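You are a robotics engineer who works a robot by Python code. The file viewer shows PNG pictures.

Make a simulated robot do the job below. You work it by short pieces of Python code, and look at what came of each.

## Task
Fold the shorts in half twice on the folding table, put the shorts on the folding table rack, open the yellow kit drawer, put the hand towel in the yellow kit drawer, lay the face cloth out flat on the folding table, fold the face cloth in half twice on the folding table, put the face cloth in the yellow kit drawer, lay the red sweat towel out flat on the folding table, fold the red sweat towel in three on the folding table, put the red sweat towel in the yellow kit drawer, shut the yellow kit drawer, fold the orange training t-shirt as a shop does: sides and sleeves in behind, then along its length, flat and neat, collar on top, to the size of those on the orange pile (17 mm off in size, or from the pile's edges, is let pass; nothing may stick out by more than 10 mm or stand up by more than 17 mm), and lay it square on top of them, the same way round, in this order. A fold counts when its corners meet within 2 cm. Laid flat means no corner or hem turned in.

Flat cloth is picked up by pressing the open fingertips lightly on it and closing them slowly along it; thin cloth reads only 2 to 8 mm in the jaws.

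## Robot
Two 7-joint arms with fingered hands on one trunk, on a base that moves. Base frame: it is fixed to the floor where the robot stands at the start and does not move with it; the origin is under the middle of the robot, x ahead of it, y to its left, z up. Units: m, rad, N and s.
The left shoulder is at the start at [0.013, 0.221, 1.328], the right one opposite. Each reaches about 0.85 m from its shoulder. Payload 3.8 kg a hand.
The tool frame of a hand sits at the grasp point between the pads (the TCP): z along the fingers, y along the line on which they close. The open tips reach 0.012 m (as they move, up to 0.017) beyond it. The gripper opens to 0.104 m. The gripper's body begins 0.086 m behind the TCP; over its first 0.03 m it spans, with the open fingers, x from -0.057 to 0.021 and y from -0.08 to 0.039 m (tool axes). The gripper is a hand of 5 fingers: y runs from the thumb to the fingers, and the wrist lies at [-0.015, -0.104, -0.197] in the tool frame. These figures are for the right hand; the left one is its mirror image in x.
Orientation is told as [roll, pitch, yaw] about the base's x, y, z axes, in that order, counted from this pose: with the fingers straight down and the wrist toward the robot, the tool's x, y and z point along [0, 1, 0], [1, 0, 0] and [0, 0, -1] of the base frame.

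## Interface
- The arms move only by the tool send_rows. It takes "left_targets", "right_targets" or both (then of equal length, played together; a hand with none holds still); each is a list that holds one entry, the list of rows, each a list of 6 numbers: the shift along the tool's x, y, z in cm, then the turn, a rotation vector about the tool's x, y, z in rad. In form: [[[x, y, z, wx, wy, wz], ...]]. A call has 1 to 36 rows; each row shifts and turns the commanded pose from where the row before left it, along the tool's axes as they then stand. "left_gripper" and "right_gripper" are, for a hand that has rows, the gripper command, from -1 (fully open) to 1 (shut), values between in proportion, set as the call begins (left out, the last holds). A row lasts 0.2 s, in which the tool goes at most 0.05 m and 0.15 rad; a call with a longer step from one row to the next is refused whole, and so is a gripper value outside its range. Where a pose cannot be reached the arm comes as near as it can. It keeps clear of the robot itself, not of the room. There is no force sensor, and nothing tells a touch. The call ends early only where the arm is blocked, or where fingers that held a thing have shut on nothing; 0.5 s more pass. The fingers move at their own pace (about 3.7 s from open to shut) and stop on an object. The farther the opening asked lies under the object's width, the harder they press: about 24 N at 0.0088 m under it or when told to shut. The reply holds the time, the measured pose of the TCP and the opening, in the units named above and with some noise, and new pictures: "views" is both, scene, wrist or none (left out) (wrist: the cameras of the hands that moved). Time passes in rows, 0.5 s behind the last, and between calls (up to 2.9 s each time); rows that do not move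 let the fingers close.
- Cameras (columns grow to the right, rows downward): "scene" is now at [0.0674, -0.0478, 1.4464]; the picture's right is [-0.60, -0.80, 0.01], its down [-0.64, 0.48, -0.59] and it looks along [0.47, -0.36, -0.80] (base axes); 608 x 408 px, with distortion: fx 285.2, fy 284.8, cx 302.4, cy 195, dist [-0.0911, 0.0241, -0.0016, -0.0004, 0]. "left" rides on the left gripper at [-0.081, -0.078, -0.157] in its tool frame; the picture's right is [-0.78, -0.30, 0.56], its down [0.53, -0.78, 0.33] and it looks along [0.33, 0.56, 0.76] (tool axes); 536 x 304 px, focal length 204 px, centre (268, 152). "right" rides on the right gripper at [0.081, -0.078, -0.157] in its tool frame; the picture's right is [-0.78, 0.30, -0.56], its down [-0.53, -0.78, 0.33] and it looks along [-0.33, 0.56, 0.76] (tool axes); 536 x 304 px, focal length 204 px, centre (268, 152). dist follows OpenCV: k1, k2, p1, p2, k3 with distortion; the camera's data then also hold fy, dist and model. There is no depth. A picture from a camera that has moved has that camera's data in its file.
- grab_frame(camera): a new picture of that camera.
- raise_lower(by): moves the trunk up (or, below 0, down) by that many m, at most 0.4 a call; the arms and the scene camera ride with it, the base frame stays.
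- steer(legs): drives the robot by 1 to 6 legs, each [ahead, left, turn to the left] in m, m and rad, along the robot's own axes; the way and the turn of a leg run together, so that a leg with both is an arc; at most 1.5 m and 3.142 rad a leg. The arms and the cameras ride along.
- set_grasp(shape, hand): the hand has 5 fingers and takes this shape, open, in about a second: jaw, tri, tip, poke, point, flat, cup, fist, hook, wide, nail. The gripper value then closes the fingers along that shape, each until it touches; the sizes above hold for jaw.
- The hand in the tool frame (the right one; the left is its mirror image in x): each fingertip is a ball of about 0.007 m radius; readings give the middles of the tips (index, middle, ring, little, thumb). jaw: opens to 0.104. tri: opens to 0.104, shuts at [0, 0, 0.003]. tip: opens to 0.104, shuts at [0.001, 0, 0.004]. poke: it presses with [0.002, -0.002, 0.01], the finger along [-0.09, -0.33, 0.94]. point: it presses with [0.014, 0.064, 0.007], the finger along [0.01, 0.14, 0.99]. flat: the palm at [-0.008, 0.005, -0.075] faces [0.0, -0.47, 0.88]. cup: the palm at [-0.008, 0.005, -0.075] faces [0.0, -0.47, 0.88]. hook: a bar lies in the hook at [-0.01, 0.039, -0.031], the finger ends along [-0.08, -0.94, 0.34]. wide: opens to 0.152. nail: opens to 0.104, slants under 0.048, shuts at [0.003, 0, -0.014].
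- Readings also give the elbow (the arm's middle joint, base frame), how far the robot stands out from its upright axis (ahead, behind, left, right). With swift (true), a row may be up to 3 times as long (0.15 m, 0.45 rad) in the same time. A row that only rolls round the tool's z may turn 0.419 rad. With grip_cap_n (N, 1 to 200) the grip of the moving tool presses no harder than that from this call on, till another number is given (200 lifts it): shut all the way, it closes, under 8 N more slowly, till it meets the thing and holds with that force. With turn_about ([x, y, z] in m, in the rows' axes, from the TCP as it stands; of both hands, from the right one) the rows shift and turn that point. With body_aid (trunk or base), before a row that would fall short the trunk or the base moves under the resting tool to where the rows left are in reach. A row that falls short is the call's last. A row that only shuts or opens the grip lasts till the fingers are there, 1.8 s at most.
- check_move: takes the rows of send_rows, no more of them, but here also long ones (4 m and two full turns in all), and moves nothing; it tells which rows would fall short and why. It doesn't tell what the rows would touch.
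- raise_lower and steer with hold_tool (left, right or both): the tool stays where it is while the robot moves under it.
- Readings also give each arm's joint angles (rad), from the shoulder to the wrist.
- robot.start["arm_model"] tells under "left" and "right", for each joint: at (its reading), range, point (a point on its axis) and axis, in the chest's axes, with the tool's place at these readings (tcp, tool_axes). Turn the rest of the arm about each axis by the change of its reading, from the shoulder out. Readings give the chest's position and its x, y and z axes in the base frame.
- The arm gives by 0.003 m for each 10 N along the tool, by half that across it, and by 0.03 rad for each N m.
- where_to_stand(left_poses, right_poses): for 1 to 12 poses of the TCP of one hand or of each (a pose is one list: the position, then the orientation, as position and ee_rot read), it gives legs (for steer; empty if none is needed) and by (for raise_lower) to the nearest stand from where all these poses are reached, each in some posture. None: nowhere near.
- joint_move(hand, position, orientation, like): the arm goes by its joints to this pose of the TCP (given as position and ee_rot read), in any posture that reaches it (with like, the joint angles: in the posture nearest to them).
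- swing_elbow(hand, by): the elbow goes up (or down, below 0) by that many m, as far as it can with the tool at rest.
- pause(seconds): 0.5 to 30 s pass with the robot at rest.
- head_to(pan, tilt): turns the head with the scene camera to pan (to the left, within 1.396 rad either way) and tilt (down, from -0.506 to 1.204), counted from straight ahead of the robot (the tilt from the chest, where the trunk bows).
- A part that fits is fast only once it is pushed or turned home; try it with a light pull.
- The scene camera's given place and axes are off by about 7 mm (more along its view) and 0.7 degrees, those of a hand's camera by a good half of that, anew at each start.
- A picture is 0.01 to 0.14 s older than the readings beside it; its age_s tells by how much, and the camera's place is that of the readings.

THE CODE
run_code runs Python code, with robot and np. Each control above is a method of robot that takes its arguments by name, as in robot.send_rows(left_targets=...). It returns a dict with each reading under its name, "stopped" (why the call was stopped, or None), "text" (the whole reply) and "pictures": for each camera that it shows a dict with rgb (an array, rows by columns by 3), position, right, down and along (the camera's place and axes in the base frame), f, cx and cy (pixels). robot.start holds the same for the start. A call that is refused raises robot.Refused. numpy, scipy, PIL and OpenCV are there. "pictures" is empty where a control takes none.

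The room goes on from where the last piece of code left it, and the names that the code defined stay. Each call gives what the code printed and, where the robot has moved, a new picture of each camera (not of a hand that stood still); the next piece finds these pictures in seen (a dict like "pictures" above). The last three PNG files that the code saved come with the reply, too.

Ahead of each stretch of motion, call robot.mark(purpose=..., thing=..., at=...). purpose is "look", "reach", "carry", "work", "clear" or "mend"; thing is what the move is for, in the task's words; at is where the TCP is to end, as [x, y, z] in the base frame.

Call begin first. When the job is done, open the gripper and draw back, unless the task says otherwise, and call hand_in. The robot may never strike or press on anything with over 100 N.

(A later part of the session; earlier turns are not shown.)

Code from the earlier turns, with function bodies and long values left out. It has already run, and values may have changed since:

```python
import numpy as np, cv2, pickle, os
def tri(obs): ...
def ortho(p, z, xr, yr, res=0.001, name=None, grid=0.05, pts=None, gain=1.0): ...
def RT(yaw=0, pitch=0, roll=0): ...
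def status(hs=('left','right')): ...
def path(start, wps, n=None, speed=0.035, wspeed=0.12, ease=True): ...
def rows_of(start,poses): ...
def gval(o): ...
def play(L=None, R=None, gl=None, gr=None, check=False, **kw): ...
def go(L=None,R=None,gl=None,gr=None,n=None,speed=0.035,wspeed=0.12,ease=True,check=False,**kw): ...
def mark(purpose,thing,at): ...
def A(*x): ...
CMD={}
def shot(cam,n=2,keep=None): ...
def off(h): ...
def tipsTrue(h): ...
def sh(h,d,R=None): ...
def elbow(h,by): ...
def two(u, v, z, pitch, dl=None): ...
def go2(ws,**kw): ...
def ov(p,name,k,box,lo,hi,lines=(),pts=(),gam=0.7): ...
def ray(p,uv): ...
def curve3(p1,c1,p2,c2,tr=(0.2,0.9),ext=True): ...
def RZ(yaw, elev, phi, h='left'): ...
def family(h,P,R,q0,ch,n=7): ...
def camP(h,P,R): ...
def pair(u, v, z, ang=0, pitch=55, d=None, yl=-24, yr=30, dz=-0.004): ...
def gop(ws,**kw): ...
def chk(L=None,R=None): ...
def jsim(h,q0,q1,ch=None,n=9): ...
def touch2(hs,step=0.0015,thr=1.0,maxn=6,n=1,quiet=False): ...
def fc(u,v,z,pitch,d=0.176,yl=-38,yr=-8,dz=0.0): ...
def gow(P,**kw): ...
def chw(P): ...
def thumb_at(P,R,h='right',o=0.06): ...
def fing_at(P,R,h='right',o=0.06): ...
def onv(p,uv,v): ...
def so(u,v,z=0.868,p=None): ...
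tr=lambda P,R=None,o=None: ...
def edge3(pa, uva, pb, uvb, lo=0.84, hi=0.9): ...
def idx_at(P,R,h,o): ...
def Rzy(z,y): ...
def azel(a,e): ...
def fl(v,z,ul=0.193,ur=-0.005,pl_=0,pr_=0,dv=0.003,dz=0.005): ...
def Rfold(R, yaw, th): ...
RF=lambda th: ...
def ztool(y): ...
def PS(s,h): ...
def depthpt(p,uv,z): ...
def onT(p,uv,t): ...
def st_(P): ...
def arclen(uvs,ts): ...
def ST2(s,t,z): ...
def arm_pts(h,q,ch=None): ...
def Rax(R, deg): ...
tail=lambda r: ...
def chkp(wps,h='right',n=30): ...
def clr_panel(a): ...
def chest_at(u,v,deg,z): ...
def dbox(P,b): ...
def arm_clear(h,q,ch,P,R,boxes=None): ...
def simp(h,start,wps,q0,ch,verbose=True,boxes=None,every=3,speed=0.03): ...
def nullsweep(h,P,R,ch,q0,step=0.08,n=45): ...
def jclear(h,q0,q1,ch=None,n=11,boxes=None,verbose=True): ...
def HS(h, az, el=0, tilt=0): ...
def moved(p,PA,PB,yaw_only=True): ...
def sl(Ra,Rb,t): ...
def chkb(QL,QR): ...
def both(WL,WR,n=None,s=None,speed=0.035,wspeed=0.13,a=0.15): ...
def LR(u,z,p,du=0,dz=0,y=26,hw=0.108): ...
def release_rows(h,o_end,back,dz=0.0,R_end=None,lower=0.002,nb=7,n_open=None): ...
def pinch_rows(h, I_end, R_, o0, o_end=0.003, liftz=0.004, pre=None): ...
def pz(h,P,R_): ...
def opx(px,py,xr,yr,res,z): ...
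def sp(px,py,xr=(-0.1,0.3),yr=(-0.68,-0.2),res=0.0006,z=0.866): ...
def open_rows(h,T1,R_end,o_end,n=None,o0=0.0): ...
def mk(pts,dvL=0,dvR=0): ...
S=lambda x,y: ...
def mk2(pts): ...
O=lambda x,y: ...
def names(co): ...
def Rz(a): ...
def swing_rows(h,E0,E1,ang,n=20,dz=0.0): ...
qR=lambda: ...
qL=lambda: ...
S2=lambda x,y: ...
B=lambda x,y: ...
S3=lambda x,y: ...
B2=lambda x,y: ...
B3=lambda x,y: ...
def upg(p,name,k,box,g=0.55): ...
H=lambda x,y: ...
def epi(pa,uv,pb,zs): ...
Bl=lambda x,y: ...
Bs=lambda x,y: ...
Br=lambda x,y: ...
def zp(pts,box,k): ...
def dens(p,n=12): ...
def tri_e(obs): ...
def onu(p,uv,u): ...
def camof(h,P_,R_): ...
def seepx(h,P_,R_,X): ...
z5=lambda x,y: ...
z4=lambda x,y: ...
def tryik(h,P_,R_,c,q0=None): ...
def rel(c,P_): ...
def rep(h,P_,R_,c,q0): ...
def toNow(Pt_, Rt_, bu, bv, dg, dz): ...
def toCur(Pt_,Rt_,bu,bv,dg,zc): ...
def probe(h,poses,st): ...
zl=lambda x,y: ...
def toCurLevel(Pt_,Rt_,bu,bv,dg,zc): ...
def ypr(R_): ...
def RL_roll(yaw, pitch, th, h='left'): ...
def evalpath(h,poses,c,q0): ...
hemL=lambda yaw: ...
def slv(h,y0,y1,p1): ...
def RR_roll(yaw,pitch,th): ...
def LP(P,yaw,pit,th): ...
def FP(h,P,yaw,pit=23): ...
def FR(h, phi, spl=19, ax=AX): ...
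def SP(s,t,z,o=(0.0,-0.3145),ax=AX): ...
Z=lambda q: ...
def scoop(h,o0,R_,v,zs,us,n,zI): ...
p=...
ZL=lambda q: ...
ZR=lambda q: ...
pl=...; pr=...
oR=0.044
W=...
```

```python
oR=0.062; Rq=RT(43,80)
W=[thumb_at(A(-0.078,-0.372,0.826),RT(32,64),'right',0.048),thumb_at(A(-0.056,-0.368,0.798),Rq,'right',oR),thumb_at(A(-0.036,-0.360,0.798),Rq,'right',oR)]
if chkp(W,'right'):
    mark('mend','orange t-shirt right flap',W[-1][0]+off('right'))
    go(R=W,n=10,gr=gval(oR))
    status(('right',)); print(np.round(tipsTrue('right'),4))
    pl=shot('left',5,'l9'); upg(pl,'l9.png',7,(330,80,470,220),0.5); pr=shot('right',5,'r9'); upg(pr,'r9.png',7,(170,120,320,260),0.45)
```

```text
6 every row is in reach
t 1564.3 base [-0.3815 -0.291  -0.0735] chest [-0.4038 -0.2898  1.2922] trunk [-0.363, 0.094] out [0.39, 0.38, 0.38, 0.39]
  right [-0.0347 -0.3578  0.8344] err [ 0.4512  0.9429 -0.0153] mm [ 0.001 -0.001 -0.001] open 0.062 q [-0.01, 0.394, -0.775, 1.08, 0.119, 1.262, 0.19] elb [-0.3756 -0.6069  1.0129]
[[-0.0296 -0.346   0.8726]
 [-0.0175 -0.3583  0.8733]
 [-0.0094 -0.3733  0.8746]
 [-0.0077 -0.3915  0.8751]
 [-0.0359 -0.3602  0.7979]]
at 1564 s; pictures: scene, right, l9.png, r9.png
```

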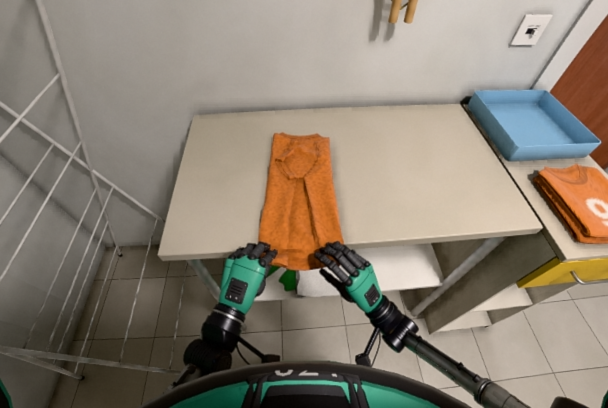

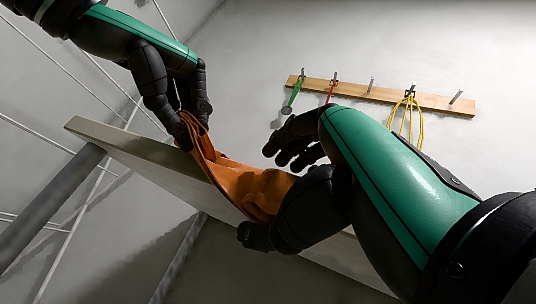

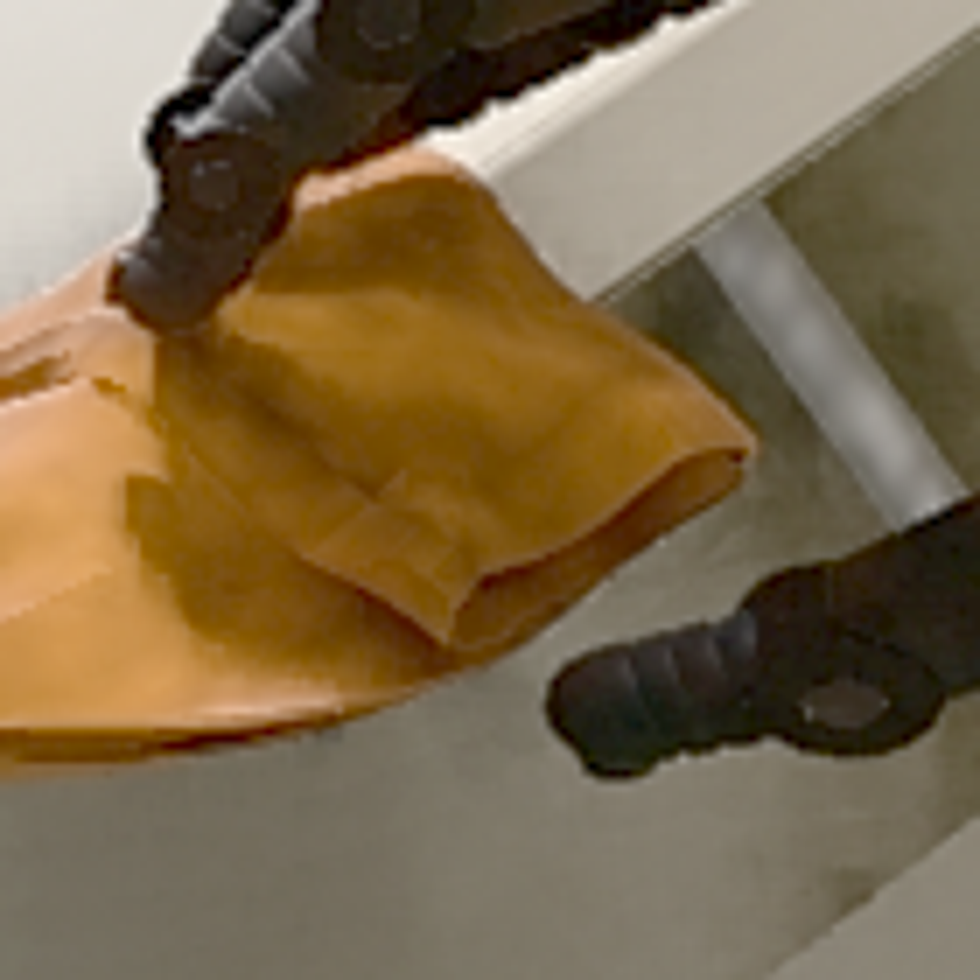

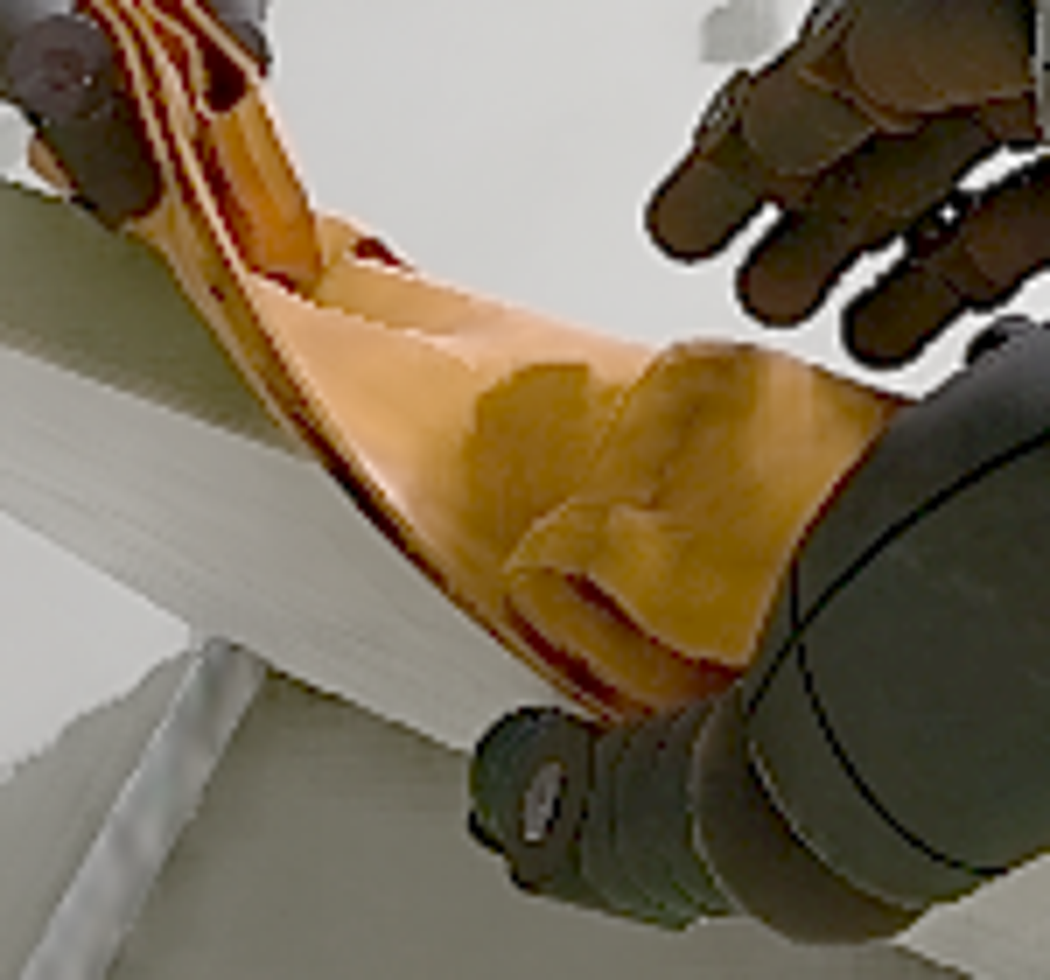

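```python
ZL=lambda q: zp([q],(330,80),7)[0]; ZR=lambda q: zp([q],(170,120),7)[0]
def match(a_,poly):
    best=None
    for (x0,y0),(x1,y1) in zip(poly[:-1],poly[1:]):
        for t in np.linspace(0,1,21):
            X,res=tri([(pl,ZL(a_)),(pr,ZR((x0+(x1-x0)*t,y0+(y1-y0)*t)))]); e=sum(np.linalg.norm(r_) for r_ in res)
            if best is None or e<best[0]: best=(round(e,2),np.round(X,4))
    return best
top=[(512,575),(570,570),(620,615),(660,650),(750,672)]; inner=[(508,600),(560,655),(620,698),(680,712)]; body=[(400,555),(500,635),(600,718)]
for a_ in [(485,580),(550,555),(620,505)]: print('top',match(a_,top))
for a_ in [(470,652),(520,628),(580,585)]: print('inner',match(a_,inner))
for a_ in [(400,697),(480,662),(540,622)]: print('body',match(a_,body))
print('thumb',tri([(pl,ZL((600,708))),(pr,ZR((520,765)))]))
```

```text
top (np.float64(0.0), array([-0.0329, -0.356 ,  0.8196]))
top (np.float64(0.24), array([-0.0304, -0.3666,  0.8163]))
top (np.float64(0.0), array([-0.0322, -0.3773,  0.817 ]))
inner (np.float64(0.24), array([-0.0346, -0.3479,  0.8141]))
inner (np.float64(0.0), array([-0.0297, -0.3581,  0.8106]))
inner (np.float64(0.0), array([-0.0286, -0.3689,  0.8101]))
body (np.float64(0.0), array([-0.0305, -0.339 ,  0.8128]))
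body (np.float64(0.0), array([-0.0285, -0.3516,  0.8096]))
body (np.float64(1.99), array([-0.0261, -0.3625,  0.8074]))
thumb (array([-0.034, -0.358,  0.798]), [array([0.1, 0.4]), array([ 0.4, -0.3])])
at 1564 s; pictures: none, as the robot has not moved
```

```python
oR=0.052; Rq=RT(43,82)
W=[thumb_at(A(-0.047,-0.367,0.802),Rq,'right',0.058),thumb_at(A(-0.044,-0.368,0.8095),Rq,'right',0.055),thumb_at(A(-0.021,-0.366,0.8105),Rq,'right',oR)]
if chkp(W,'right'):
    go(R=W,n=7,gr=gval(oR))
    status(('right',)); print(np.round(tipsTrue('right'),4))
    pl=shot('left',5,'l9'); upg(pl,'l9.png',7,(330,80,470,220),0.5); pr=shot('right',5,'r9'); upg(pr,'r9.png',7,(170,120,320,260),0.45)
```

```text
2 every row is in reach
t 1566.0 base [-0.3815 -0.291  -0.0735] chest [-0.4037 -0.2899  1.2922] trunk [-0.363, 0.094] out [0.4, 0.38, 0.38, 0.39]
  right [-0.0209 -0.3645  0.8428] err [0.2669 0.5103 0.1721] mm [-0.003  0.001 -0.002] open 0.0512 q [0.024, 0.386, -0.766, 1.047, 0.12, 1.293, 0.215] elb [-0.365  -0.6056  1.0132]
[[-0.0167 -0.3534  0.8768]
 [-0.0051 -0.3657  0.8772]
 [ 0.0026 -0.3798  0.8772]
 [ 0.005  -0.3993  0.8814]
 [-0.0201 -0.3648  0.812 ]]
at 1566 s; pictures: scene, right, l9.png, r9.png
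```

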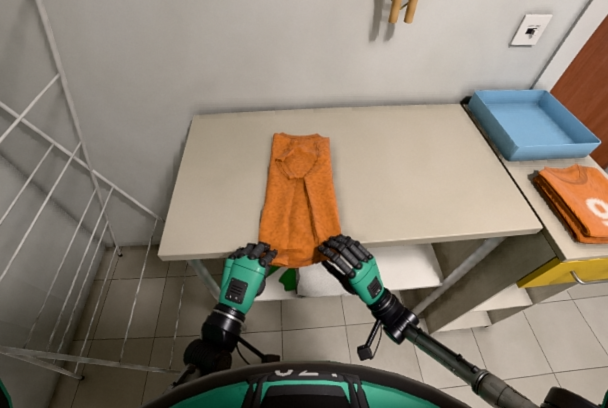

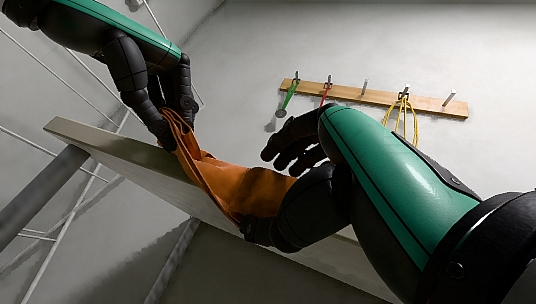

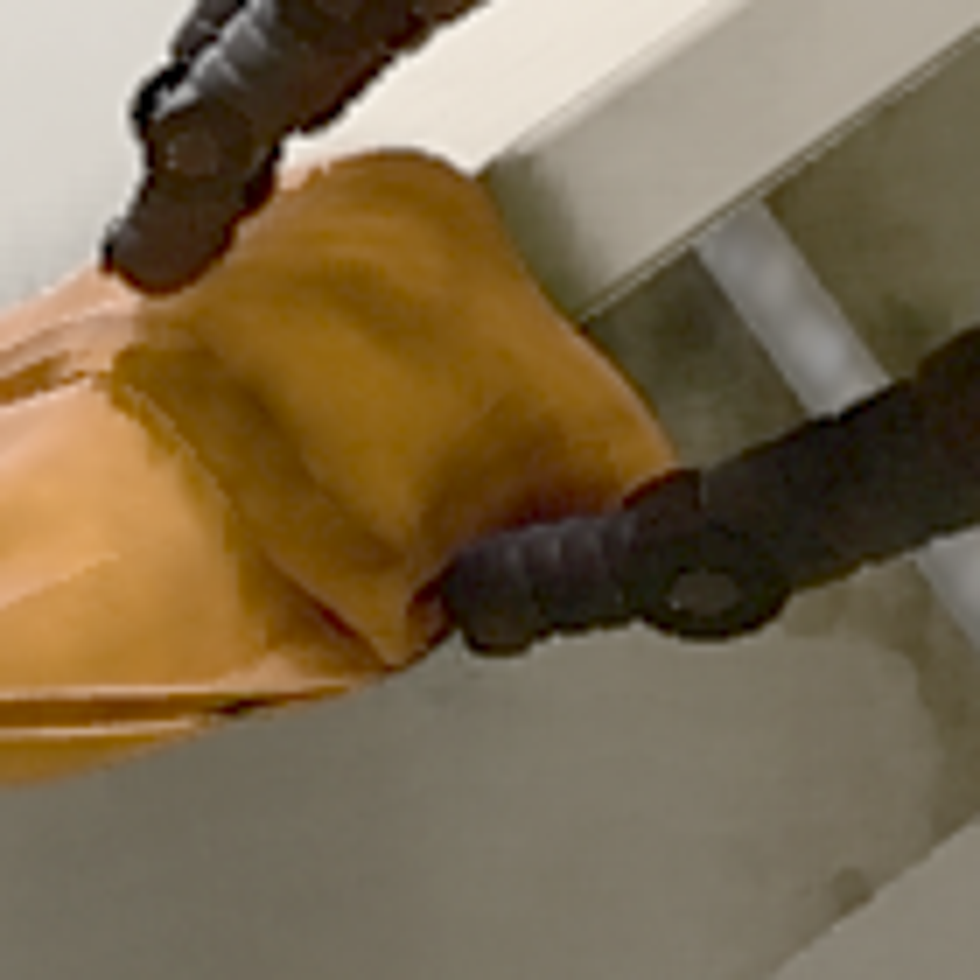

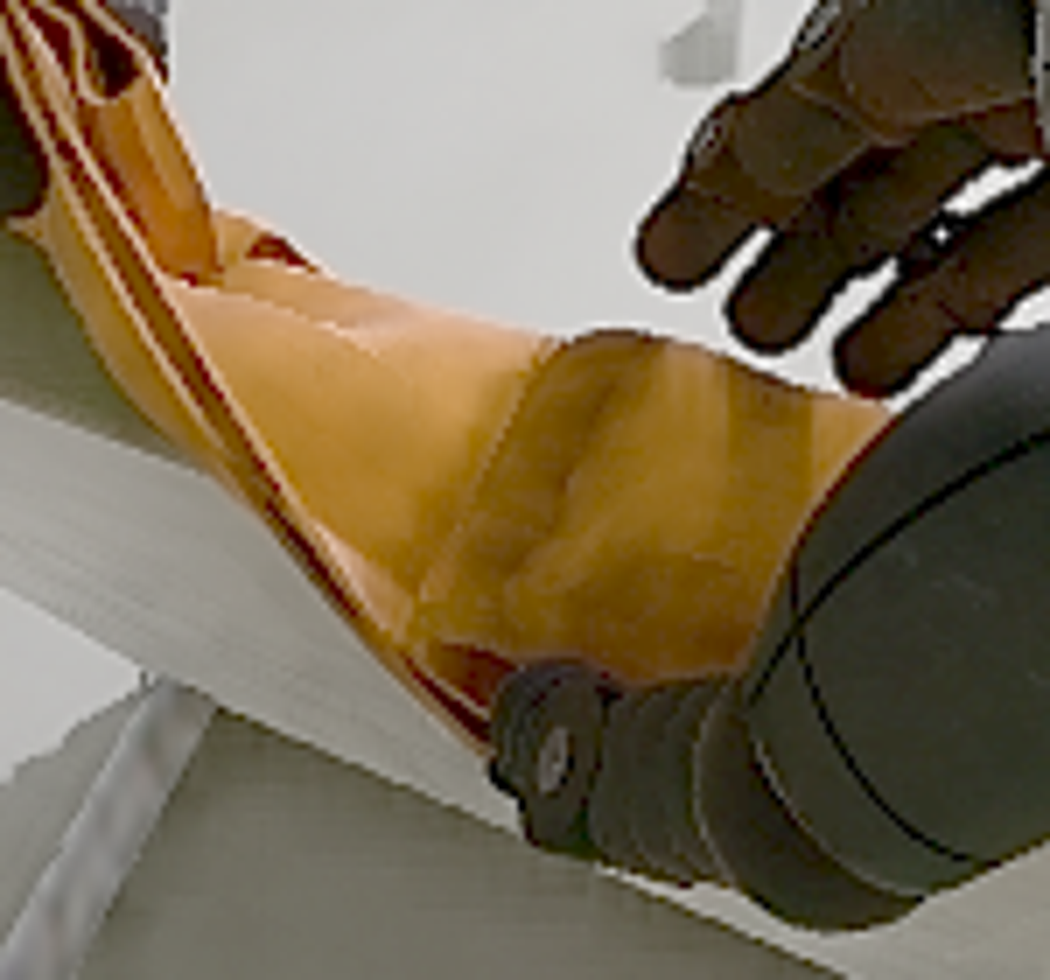

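```python
P_,R_=CMD['right']
go(R=[(P_+A(0.0,0.002,-0.005),R_),(P_+A(0.005,0.004,-0.005),R_)],n=4)
print(np.round(tipsTrue('right'),4))
pl=shot('left',5,'l9'); upg(pl,'l9.png',7,(330,80,470,220),0.5); pr=shot('right',5,'r9'); upg(pr,'r9.png',7,(170,120,320,260),0.45)
```

```text
[[-0.0122 -0.3493  0.8714]
 [-0.0005 -0.3617  0.8718]
 [ 0.0071 -0.3757  0.8717]
 [ 0.0095 -0.3952  0.8759]
 [-0.0156 -0.3608  0.8066]]
at 1567 s; pictures: scene, right, l9.png, r9.png
```

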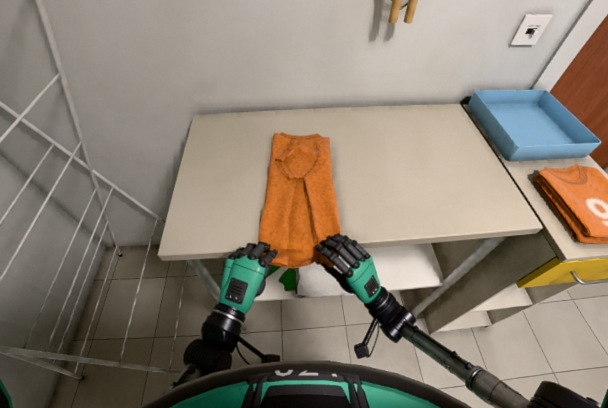

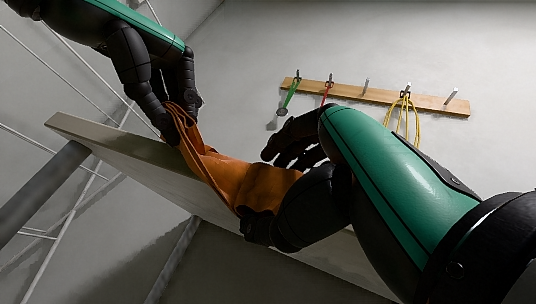

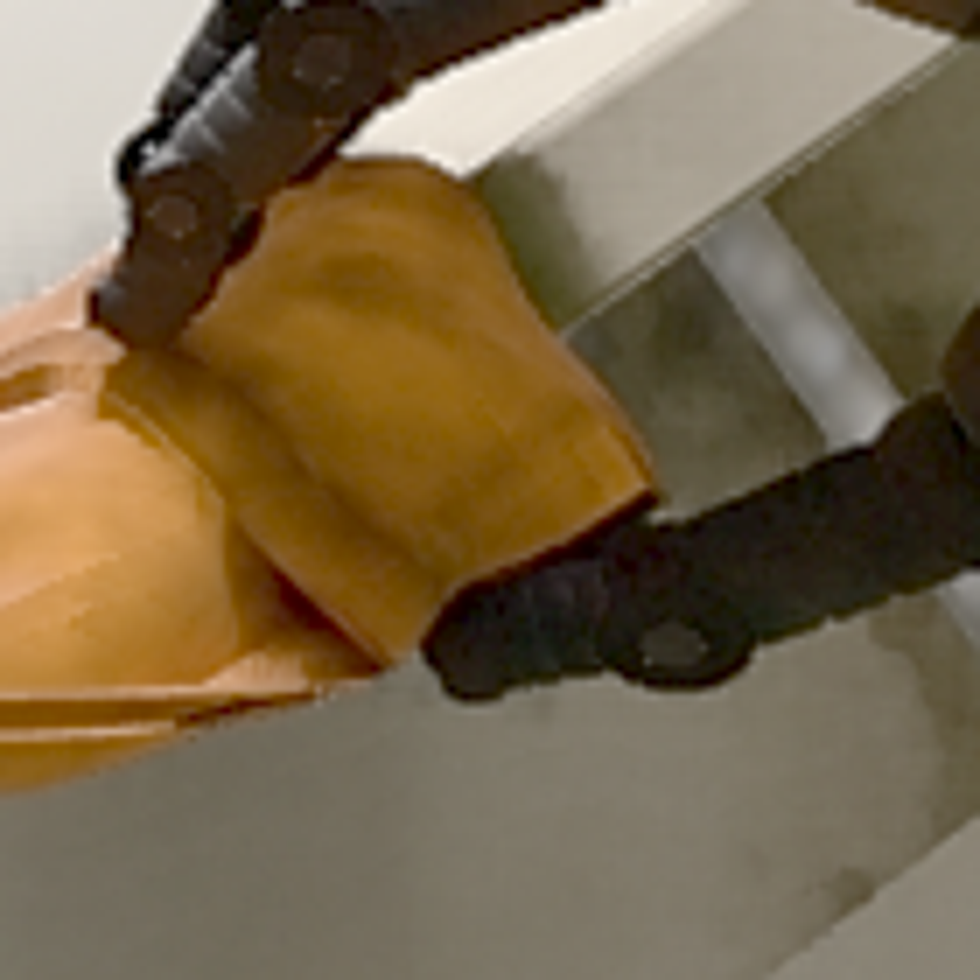

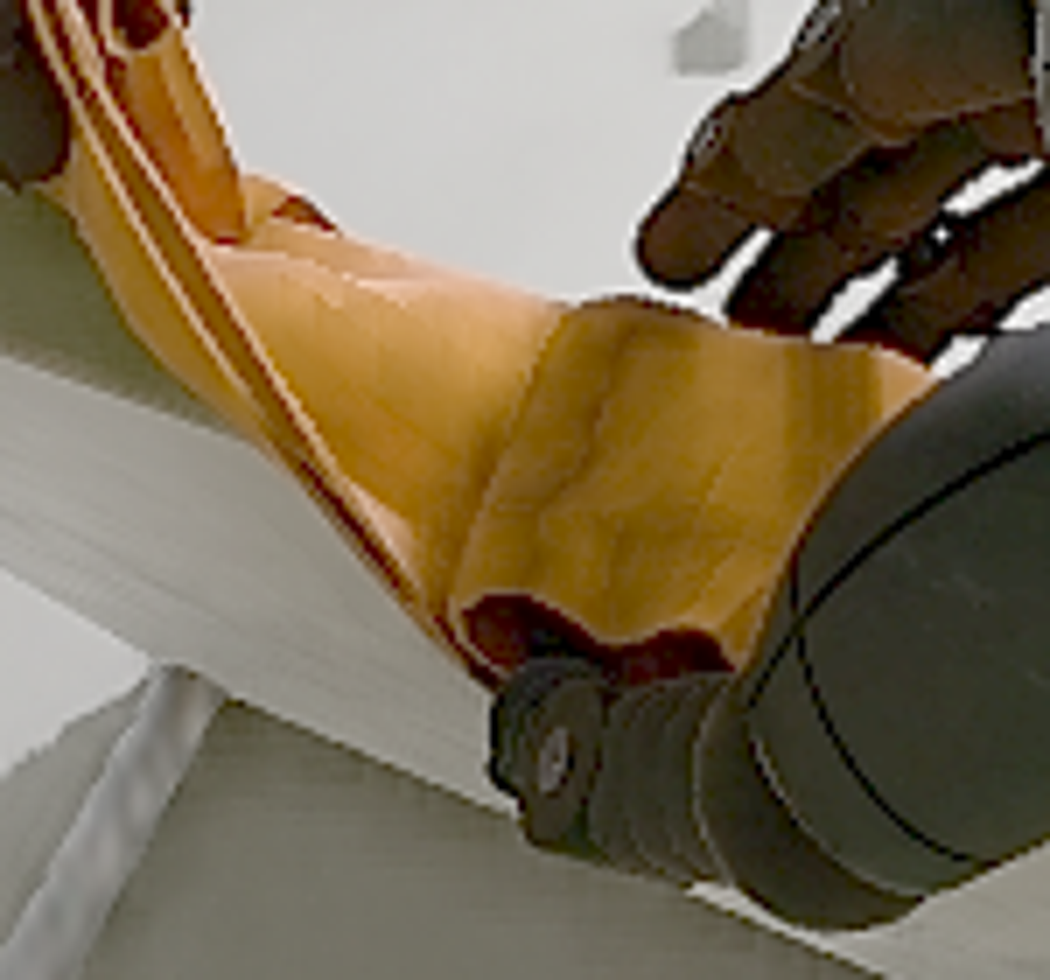

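```python
n=10; Q=[]
for k in range(n):
    o_=max(0.003,0.052-max(0,0.0056*(k+1)-0.001)); d=o_+0.016
    zi=np.interp(o_,[0.003,0.03,0.052],[0.874,0.877,0.877]); zT=zi-0.98*d+0.001
    uT=np.interp(zT,[0.81,0.822,0.838,0.856],[-0.015,-0.017,-0.027,-0.037]); vT=np.interp(zT,[0.81,0.856],[-0.360,-0.355])
    Q.append(thumb_at(A(uT,vT,zT),RT(43,82-6*(k+1)/n),'right',o_))
Q+=[Q[-1]]*2
mark('mend','orange t-shirt right flap',Q[-1][0]+off('right'))
t=robot.check_move(right_targets=[rows_of(CMD['right'],Q).tolist()])['text']; print(t.split('\n')[0])
if 'every row' in t:
    play(R=Q,gr=1)
    status(('right',)); print(np.round(tipsTrue('right'),4))
    pl=shot('left',5,'l9'); upg(pl,'l9.png',6,(290,50,470,210),0.5); pr=shot('right',5,'r9'); upg(pr,'r9.png',6,(150,100,330,270),0.45)
    p=shot('scene',4,'s9'); upg(p,'s9.png',9,(240,205,360,290),0.7)
```

```text
every row is in reach
t 1570.2 base [-0.3815 -0.291  -0.0735] chest [-0.4038 -0.2898  1.2922] trunk [-0.363, 0.094] out [0.38, 0.38, 0.38, 0.43]
  right [-0.0393 -0.3555  0.8639] err [-0.2799  0.032  -0.2963] mm [-0.004 -0.    -0.003] open 0.0 q [-0.112, 0.513, -0.74, 1.374, 0.138, 1.045, 0.171] elb [-0.4031 -0.6374  1.0269]
[[-0.0378 -0.3452  0.8704]
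 [-0.0255 -0.3597  0.8686]
 [-0.0193 -0.3754  0.8655]
 [-0.0176 -0.3931  0.8705]
 [-0.0357 -0.3526  0.8555]]
at 1571 s; pictures: scene, right, l9.png, r9.png, s9.png
```

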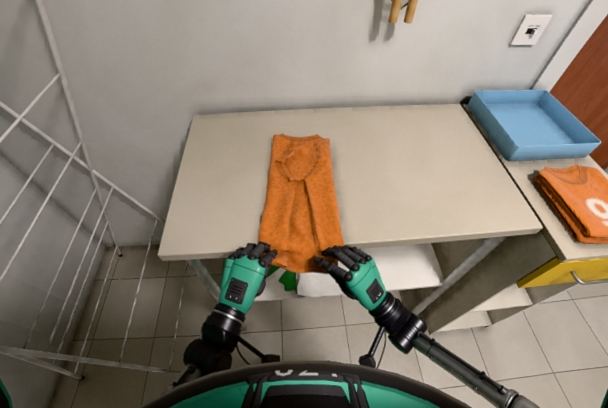

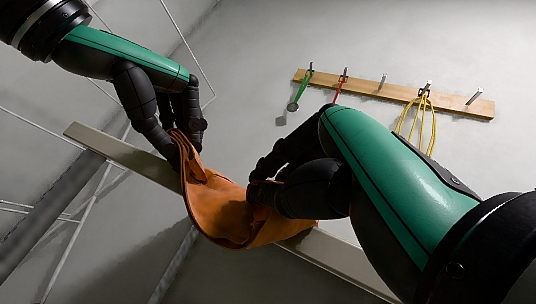

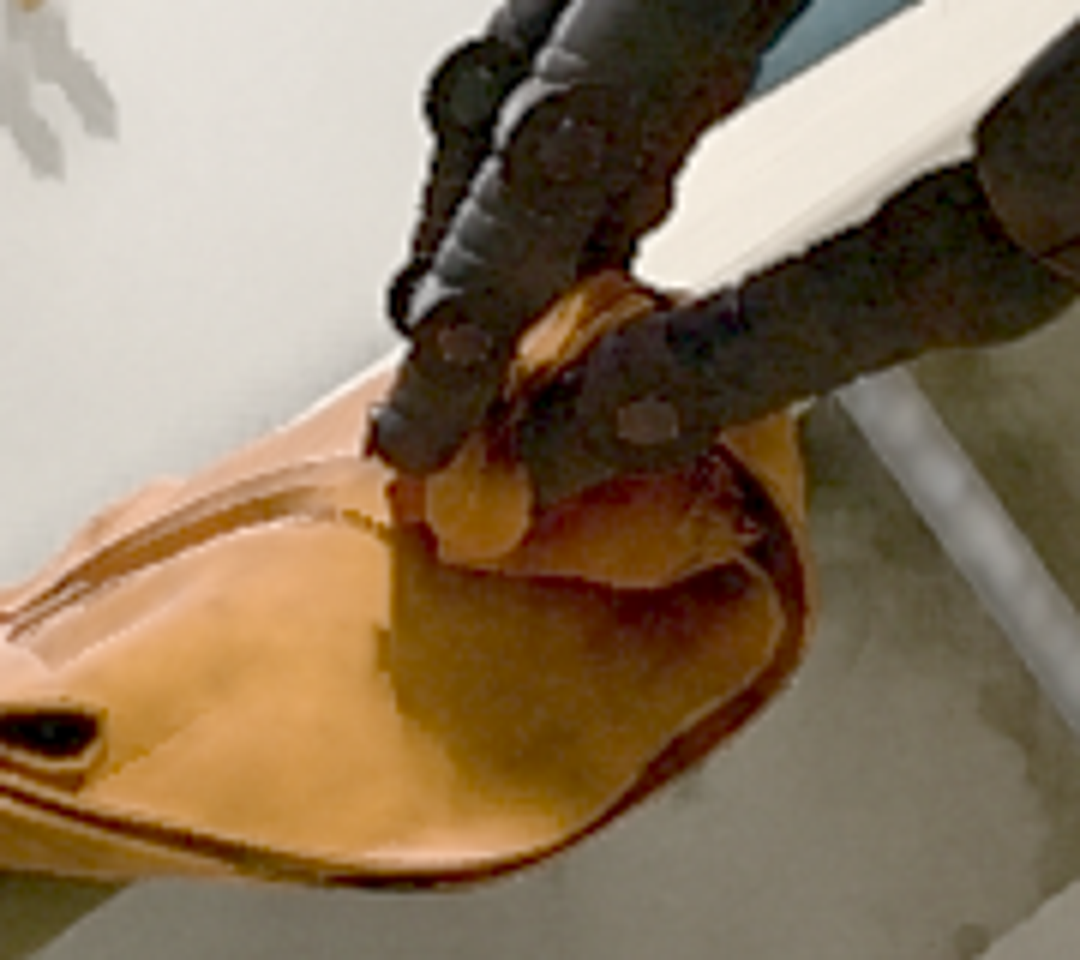

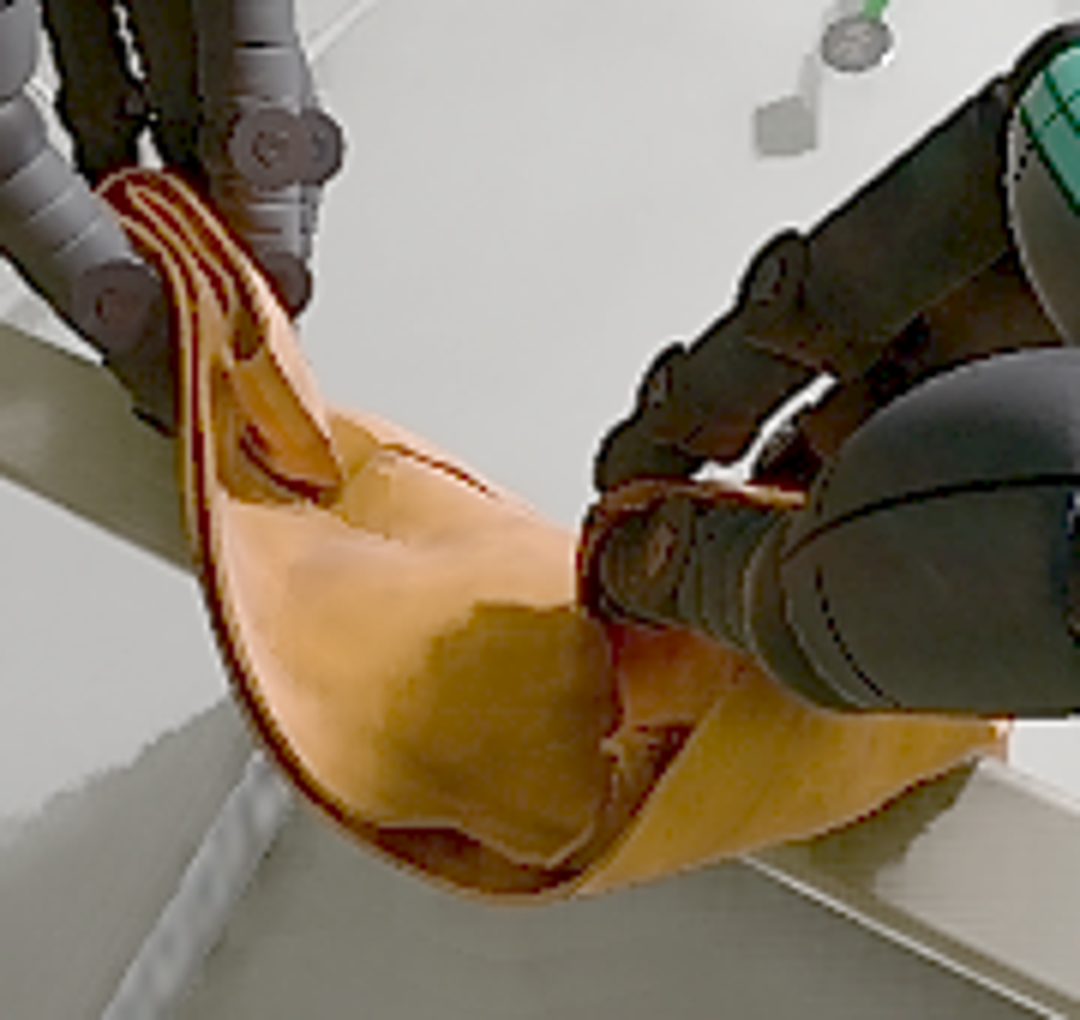

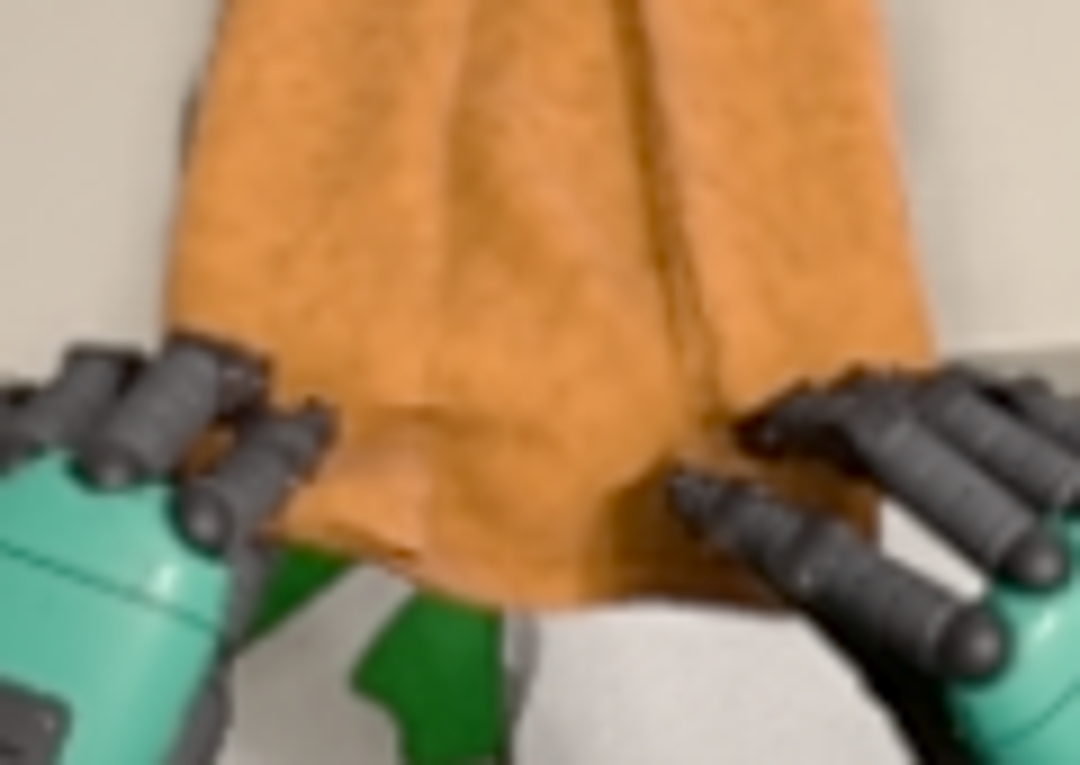

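```python
P_,R_=CMD['right']
W=[(P_+A(0.001,0.004,0.014),RT(41,72)),(P_+A(0.001,0.025,0.016),RT(40,70))]
if chkp(W,'right'):
    mark('mend','orange t-shirt right flap',W[-1][0]+off('right'))
    go(R=W,n=7)
    status(('right',))
    pl=shot('left',5,'l9'); upg(pl,'l9.png',5,(250,40,470,220),0.5)
    p=shot('scene',4,'s9'); upg(p,'s9.png',9,(240,205,360,290),0.7)
    ortho(p,0.866,(-0.1,0.44),(-0.5,-0.15),0.0006,'o0.png',0.05)
```

```text
2 every row is in reach
t 1572.5 base [-0.3815 -0.291  -0.0735] chest [-0.4038 -0.2899  1.2922] trunk [-0.363, 0.094] out [0.38, 0.38, 0.38, 0.43]
  right [-0.0382 -0.3304  0.8796] err [-0.1916  0.2125 -0.5963] mm [ 0.001 -0.002  0.   ] open 0.0 q [-0.197, 0.518, -0.705, 1.576, 0.164, 0.798, 0.089] elb [-0.4246 -0.6389  1.0299]
at 1572 s; pictures: scene, right, l9.png, s9.png, o0.png
```

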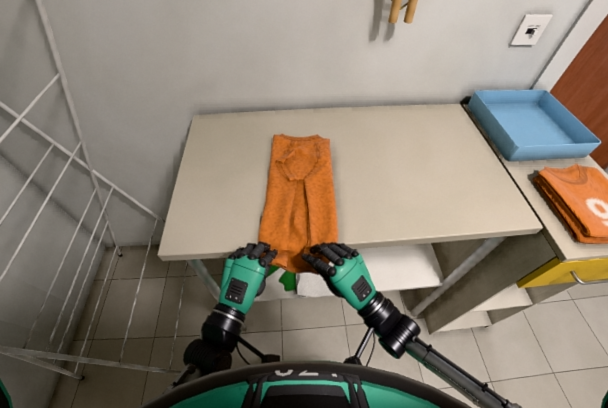

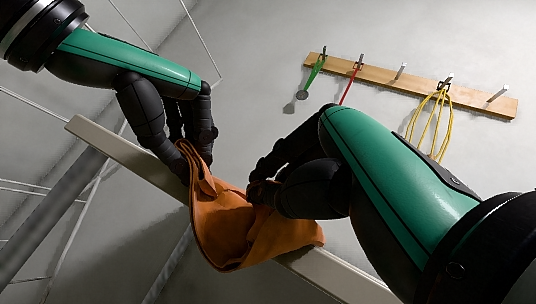

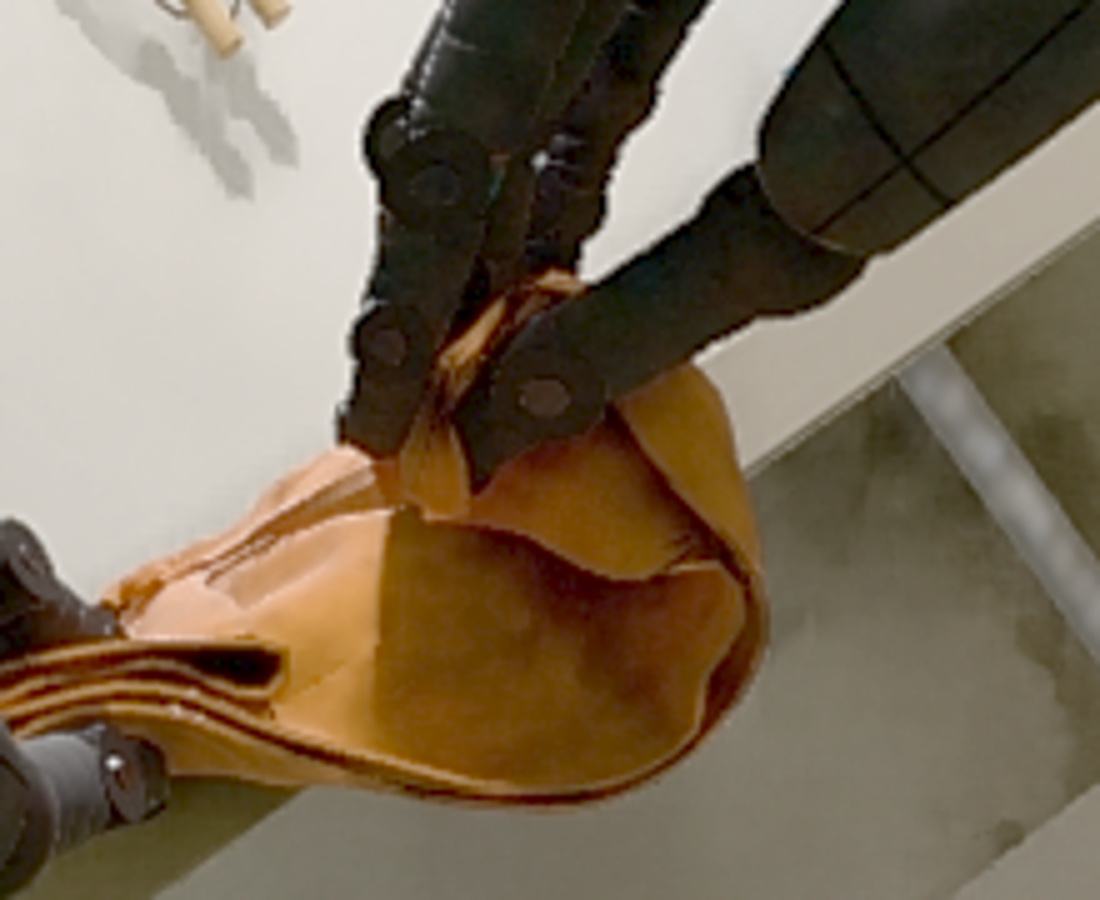

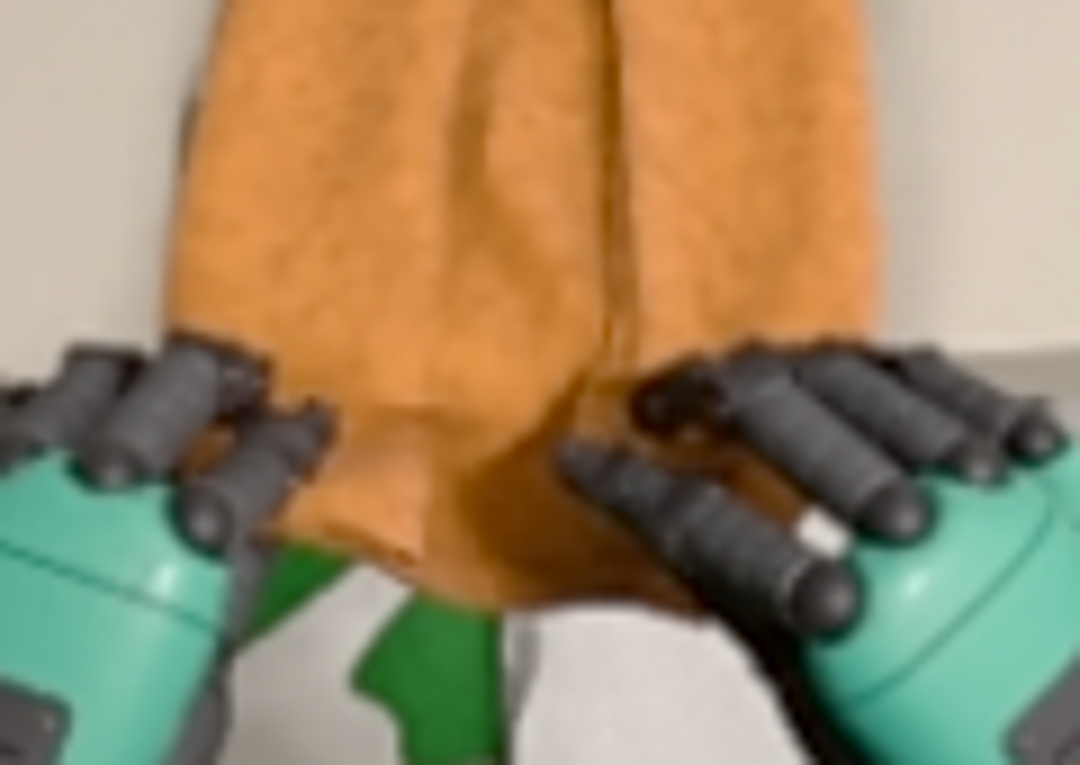

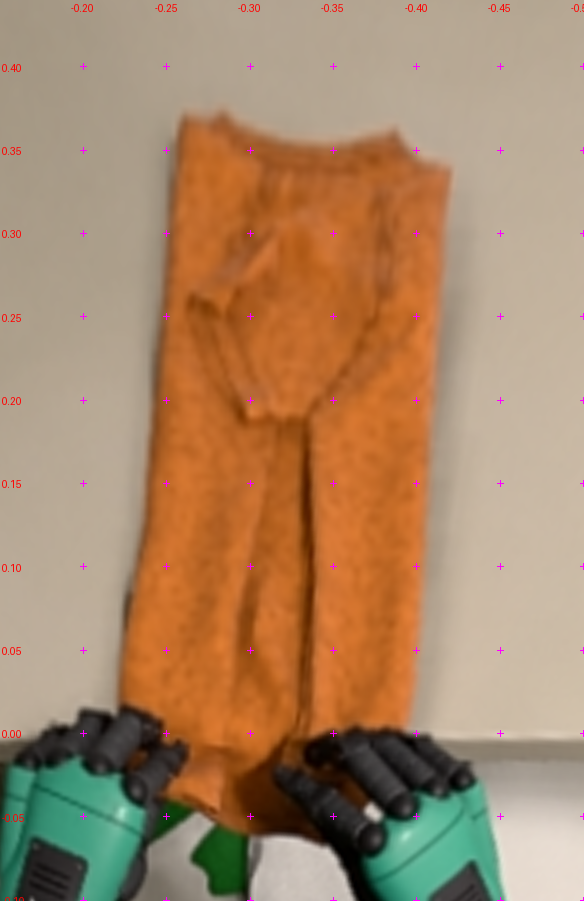

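```python
Rq=RT(42,74)
W=[thumb_at(A(-0.038,-0.325,0.855),RT(41,72),'right',0.0),thumb_at(A(-0.033,-0.326,0.836),Rq,'right',0.0)]
Q=path(CMD['right'],W,n=5)
Q2=[]
for k in range(4):
    o_=max(0,0.0056*(k+1)-0.002); Q2.append(thumb_at(A(-0.033,-0.326,0.836)+A(-0.002,-0.001,-0.003)*(k+1)/4,Rq,'right',o_))
for k,Pt in enumerate([(-0.040,-0.329,0.826),(-0.050,-0.335,0.817),(-0.060,-0.345,0.810),(-0.066,-0.357,0.805)]):
    Q2.append(thumb_at(A(*Pt),RT(44,76),'right',min(0.045,0.0056*(k+5)-0.002)))
t=robot.check_move(right_targets=[rows_of(CMD['right'],Q+Q2).tolist()])['text']; print(t.split('\n')[0])
if 'every row' in t:
    mark('mend','orange t-shirt right flap',Q[-1][0]+off('right'))
    play(R=Q)
    pl=shot('left',3,'l9'); upg(pl,'l8.png',5,(250,40,470,220),0.5)
    play(R=Q2,gr=gval(0.045))
    status(('right',)); print(np.round(tipsTrue('right'),4))
    pl=shot('left',5,'l9'); upg(pl,'l9.png',5,(250,40,470,220),0.5); pr=shot('right',5,'r9'); upg(pr,'r9.png',6,(150,100,330,270),0.45)
```

```text
every row is in reach
t 1576.9 base [-0.3815 -0.291  -0.0735] chest [-0.4039 -0.2899  1.2922] trunk [-0.363, 0.094] out [0.38, 0.38, 0.38, 0.42]
  right [-0.0649 -0.3542  0.8316] err [-0.874   0.4633 -0.7026] mm [-0.004  0.001  0.001] open 0.0448 q [-0.11, 0.473, -0.771, 1.237, 0.11, 1.157, 0.164] elb [-0.4033 -0.6262  1.0219]
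[[-0.0594 -0.3414  0.8613]
 [-0.0473 -0.3534  0.8609]
 [-0.0392 -0.3677  0.8627]
 [-0.0365 -0.3872  0.8679]
 [-0.0671 -0.3567  0.8026]]
at 1578 s; pictures: scene, right, l8.png, l9.png, r9.png
```

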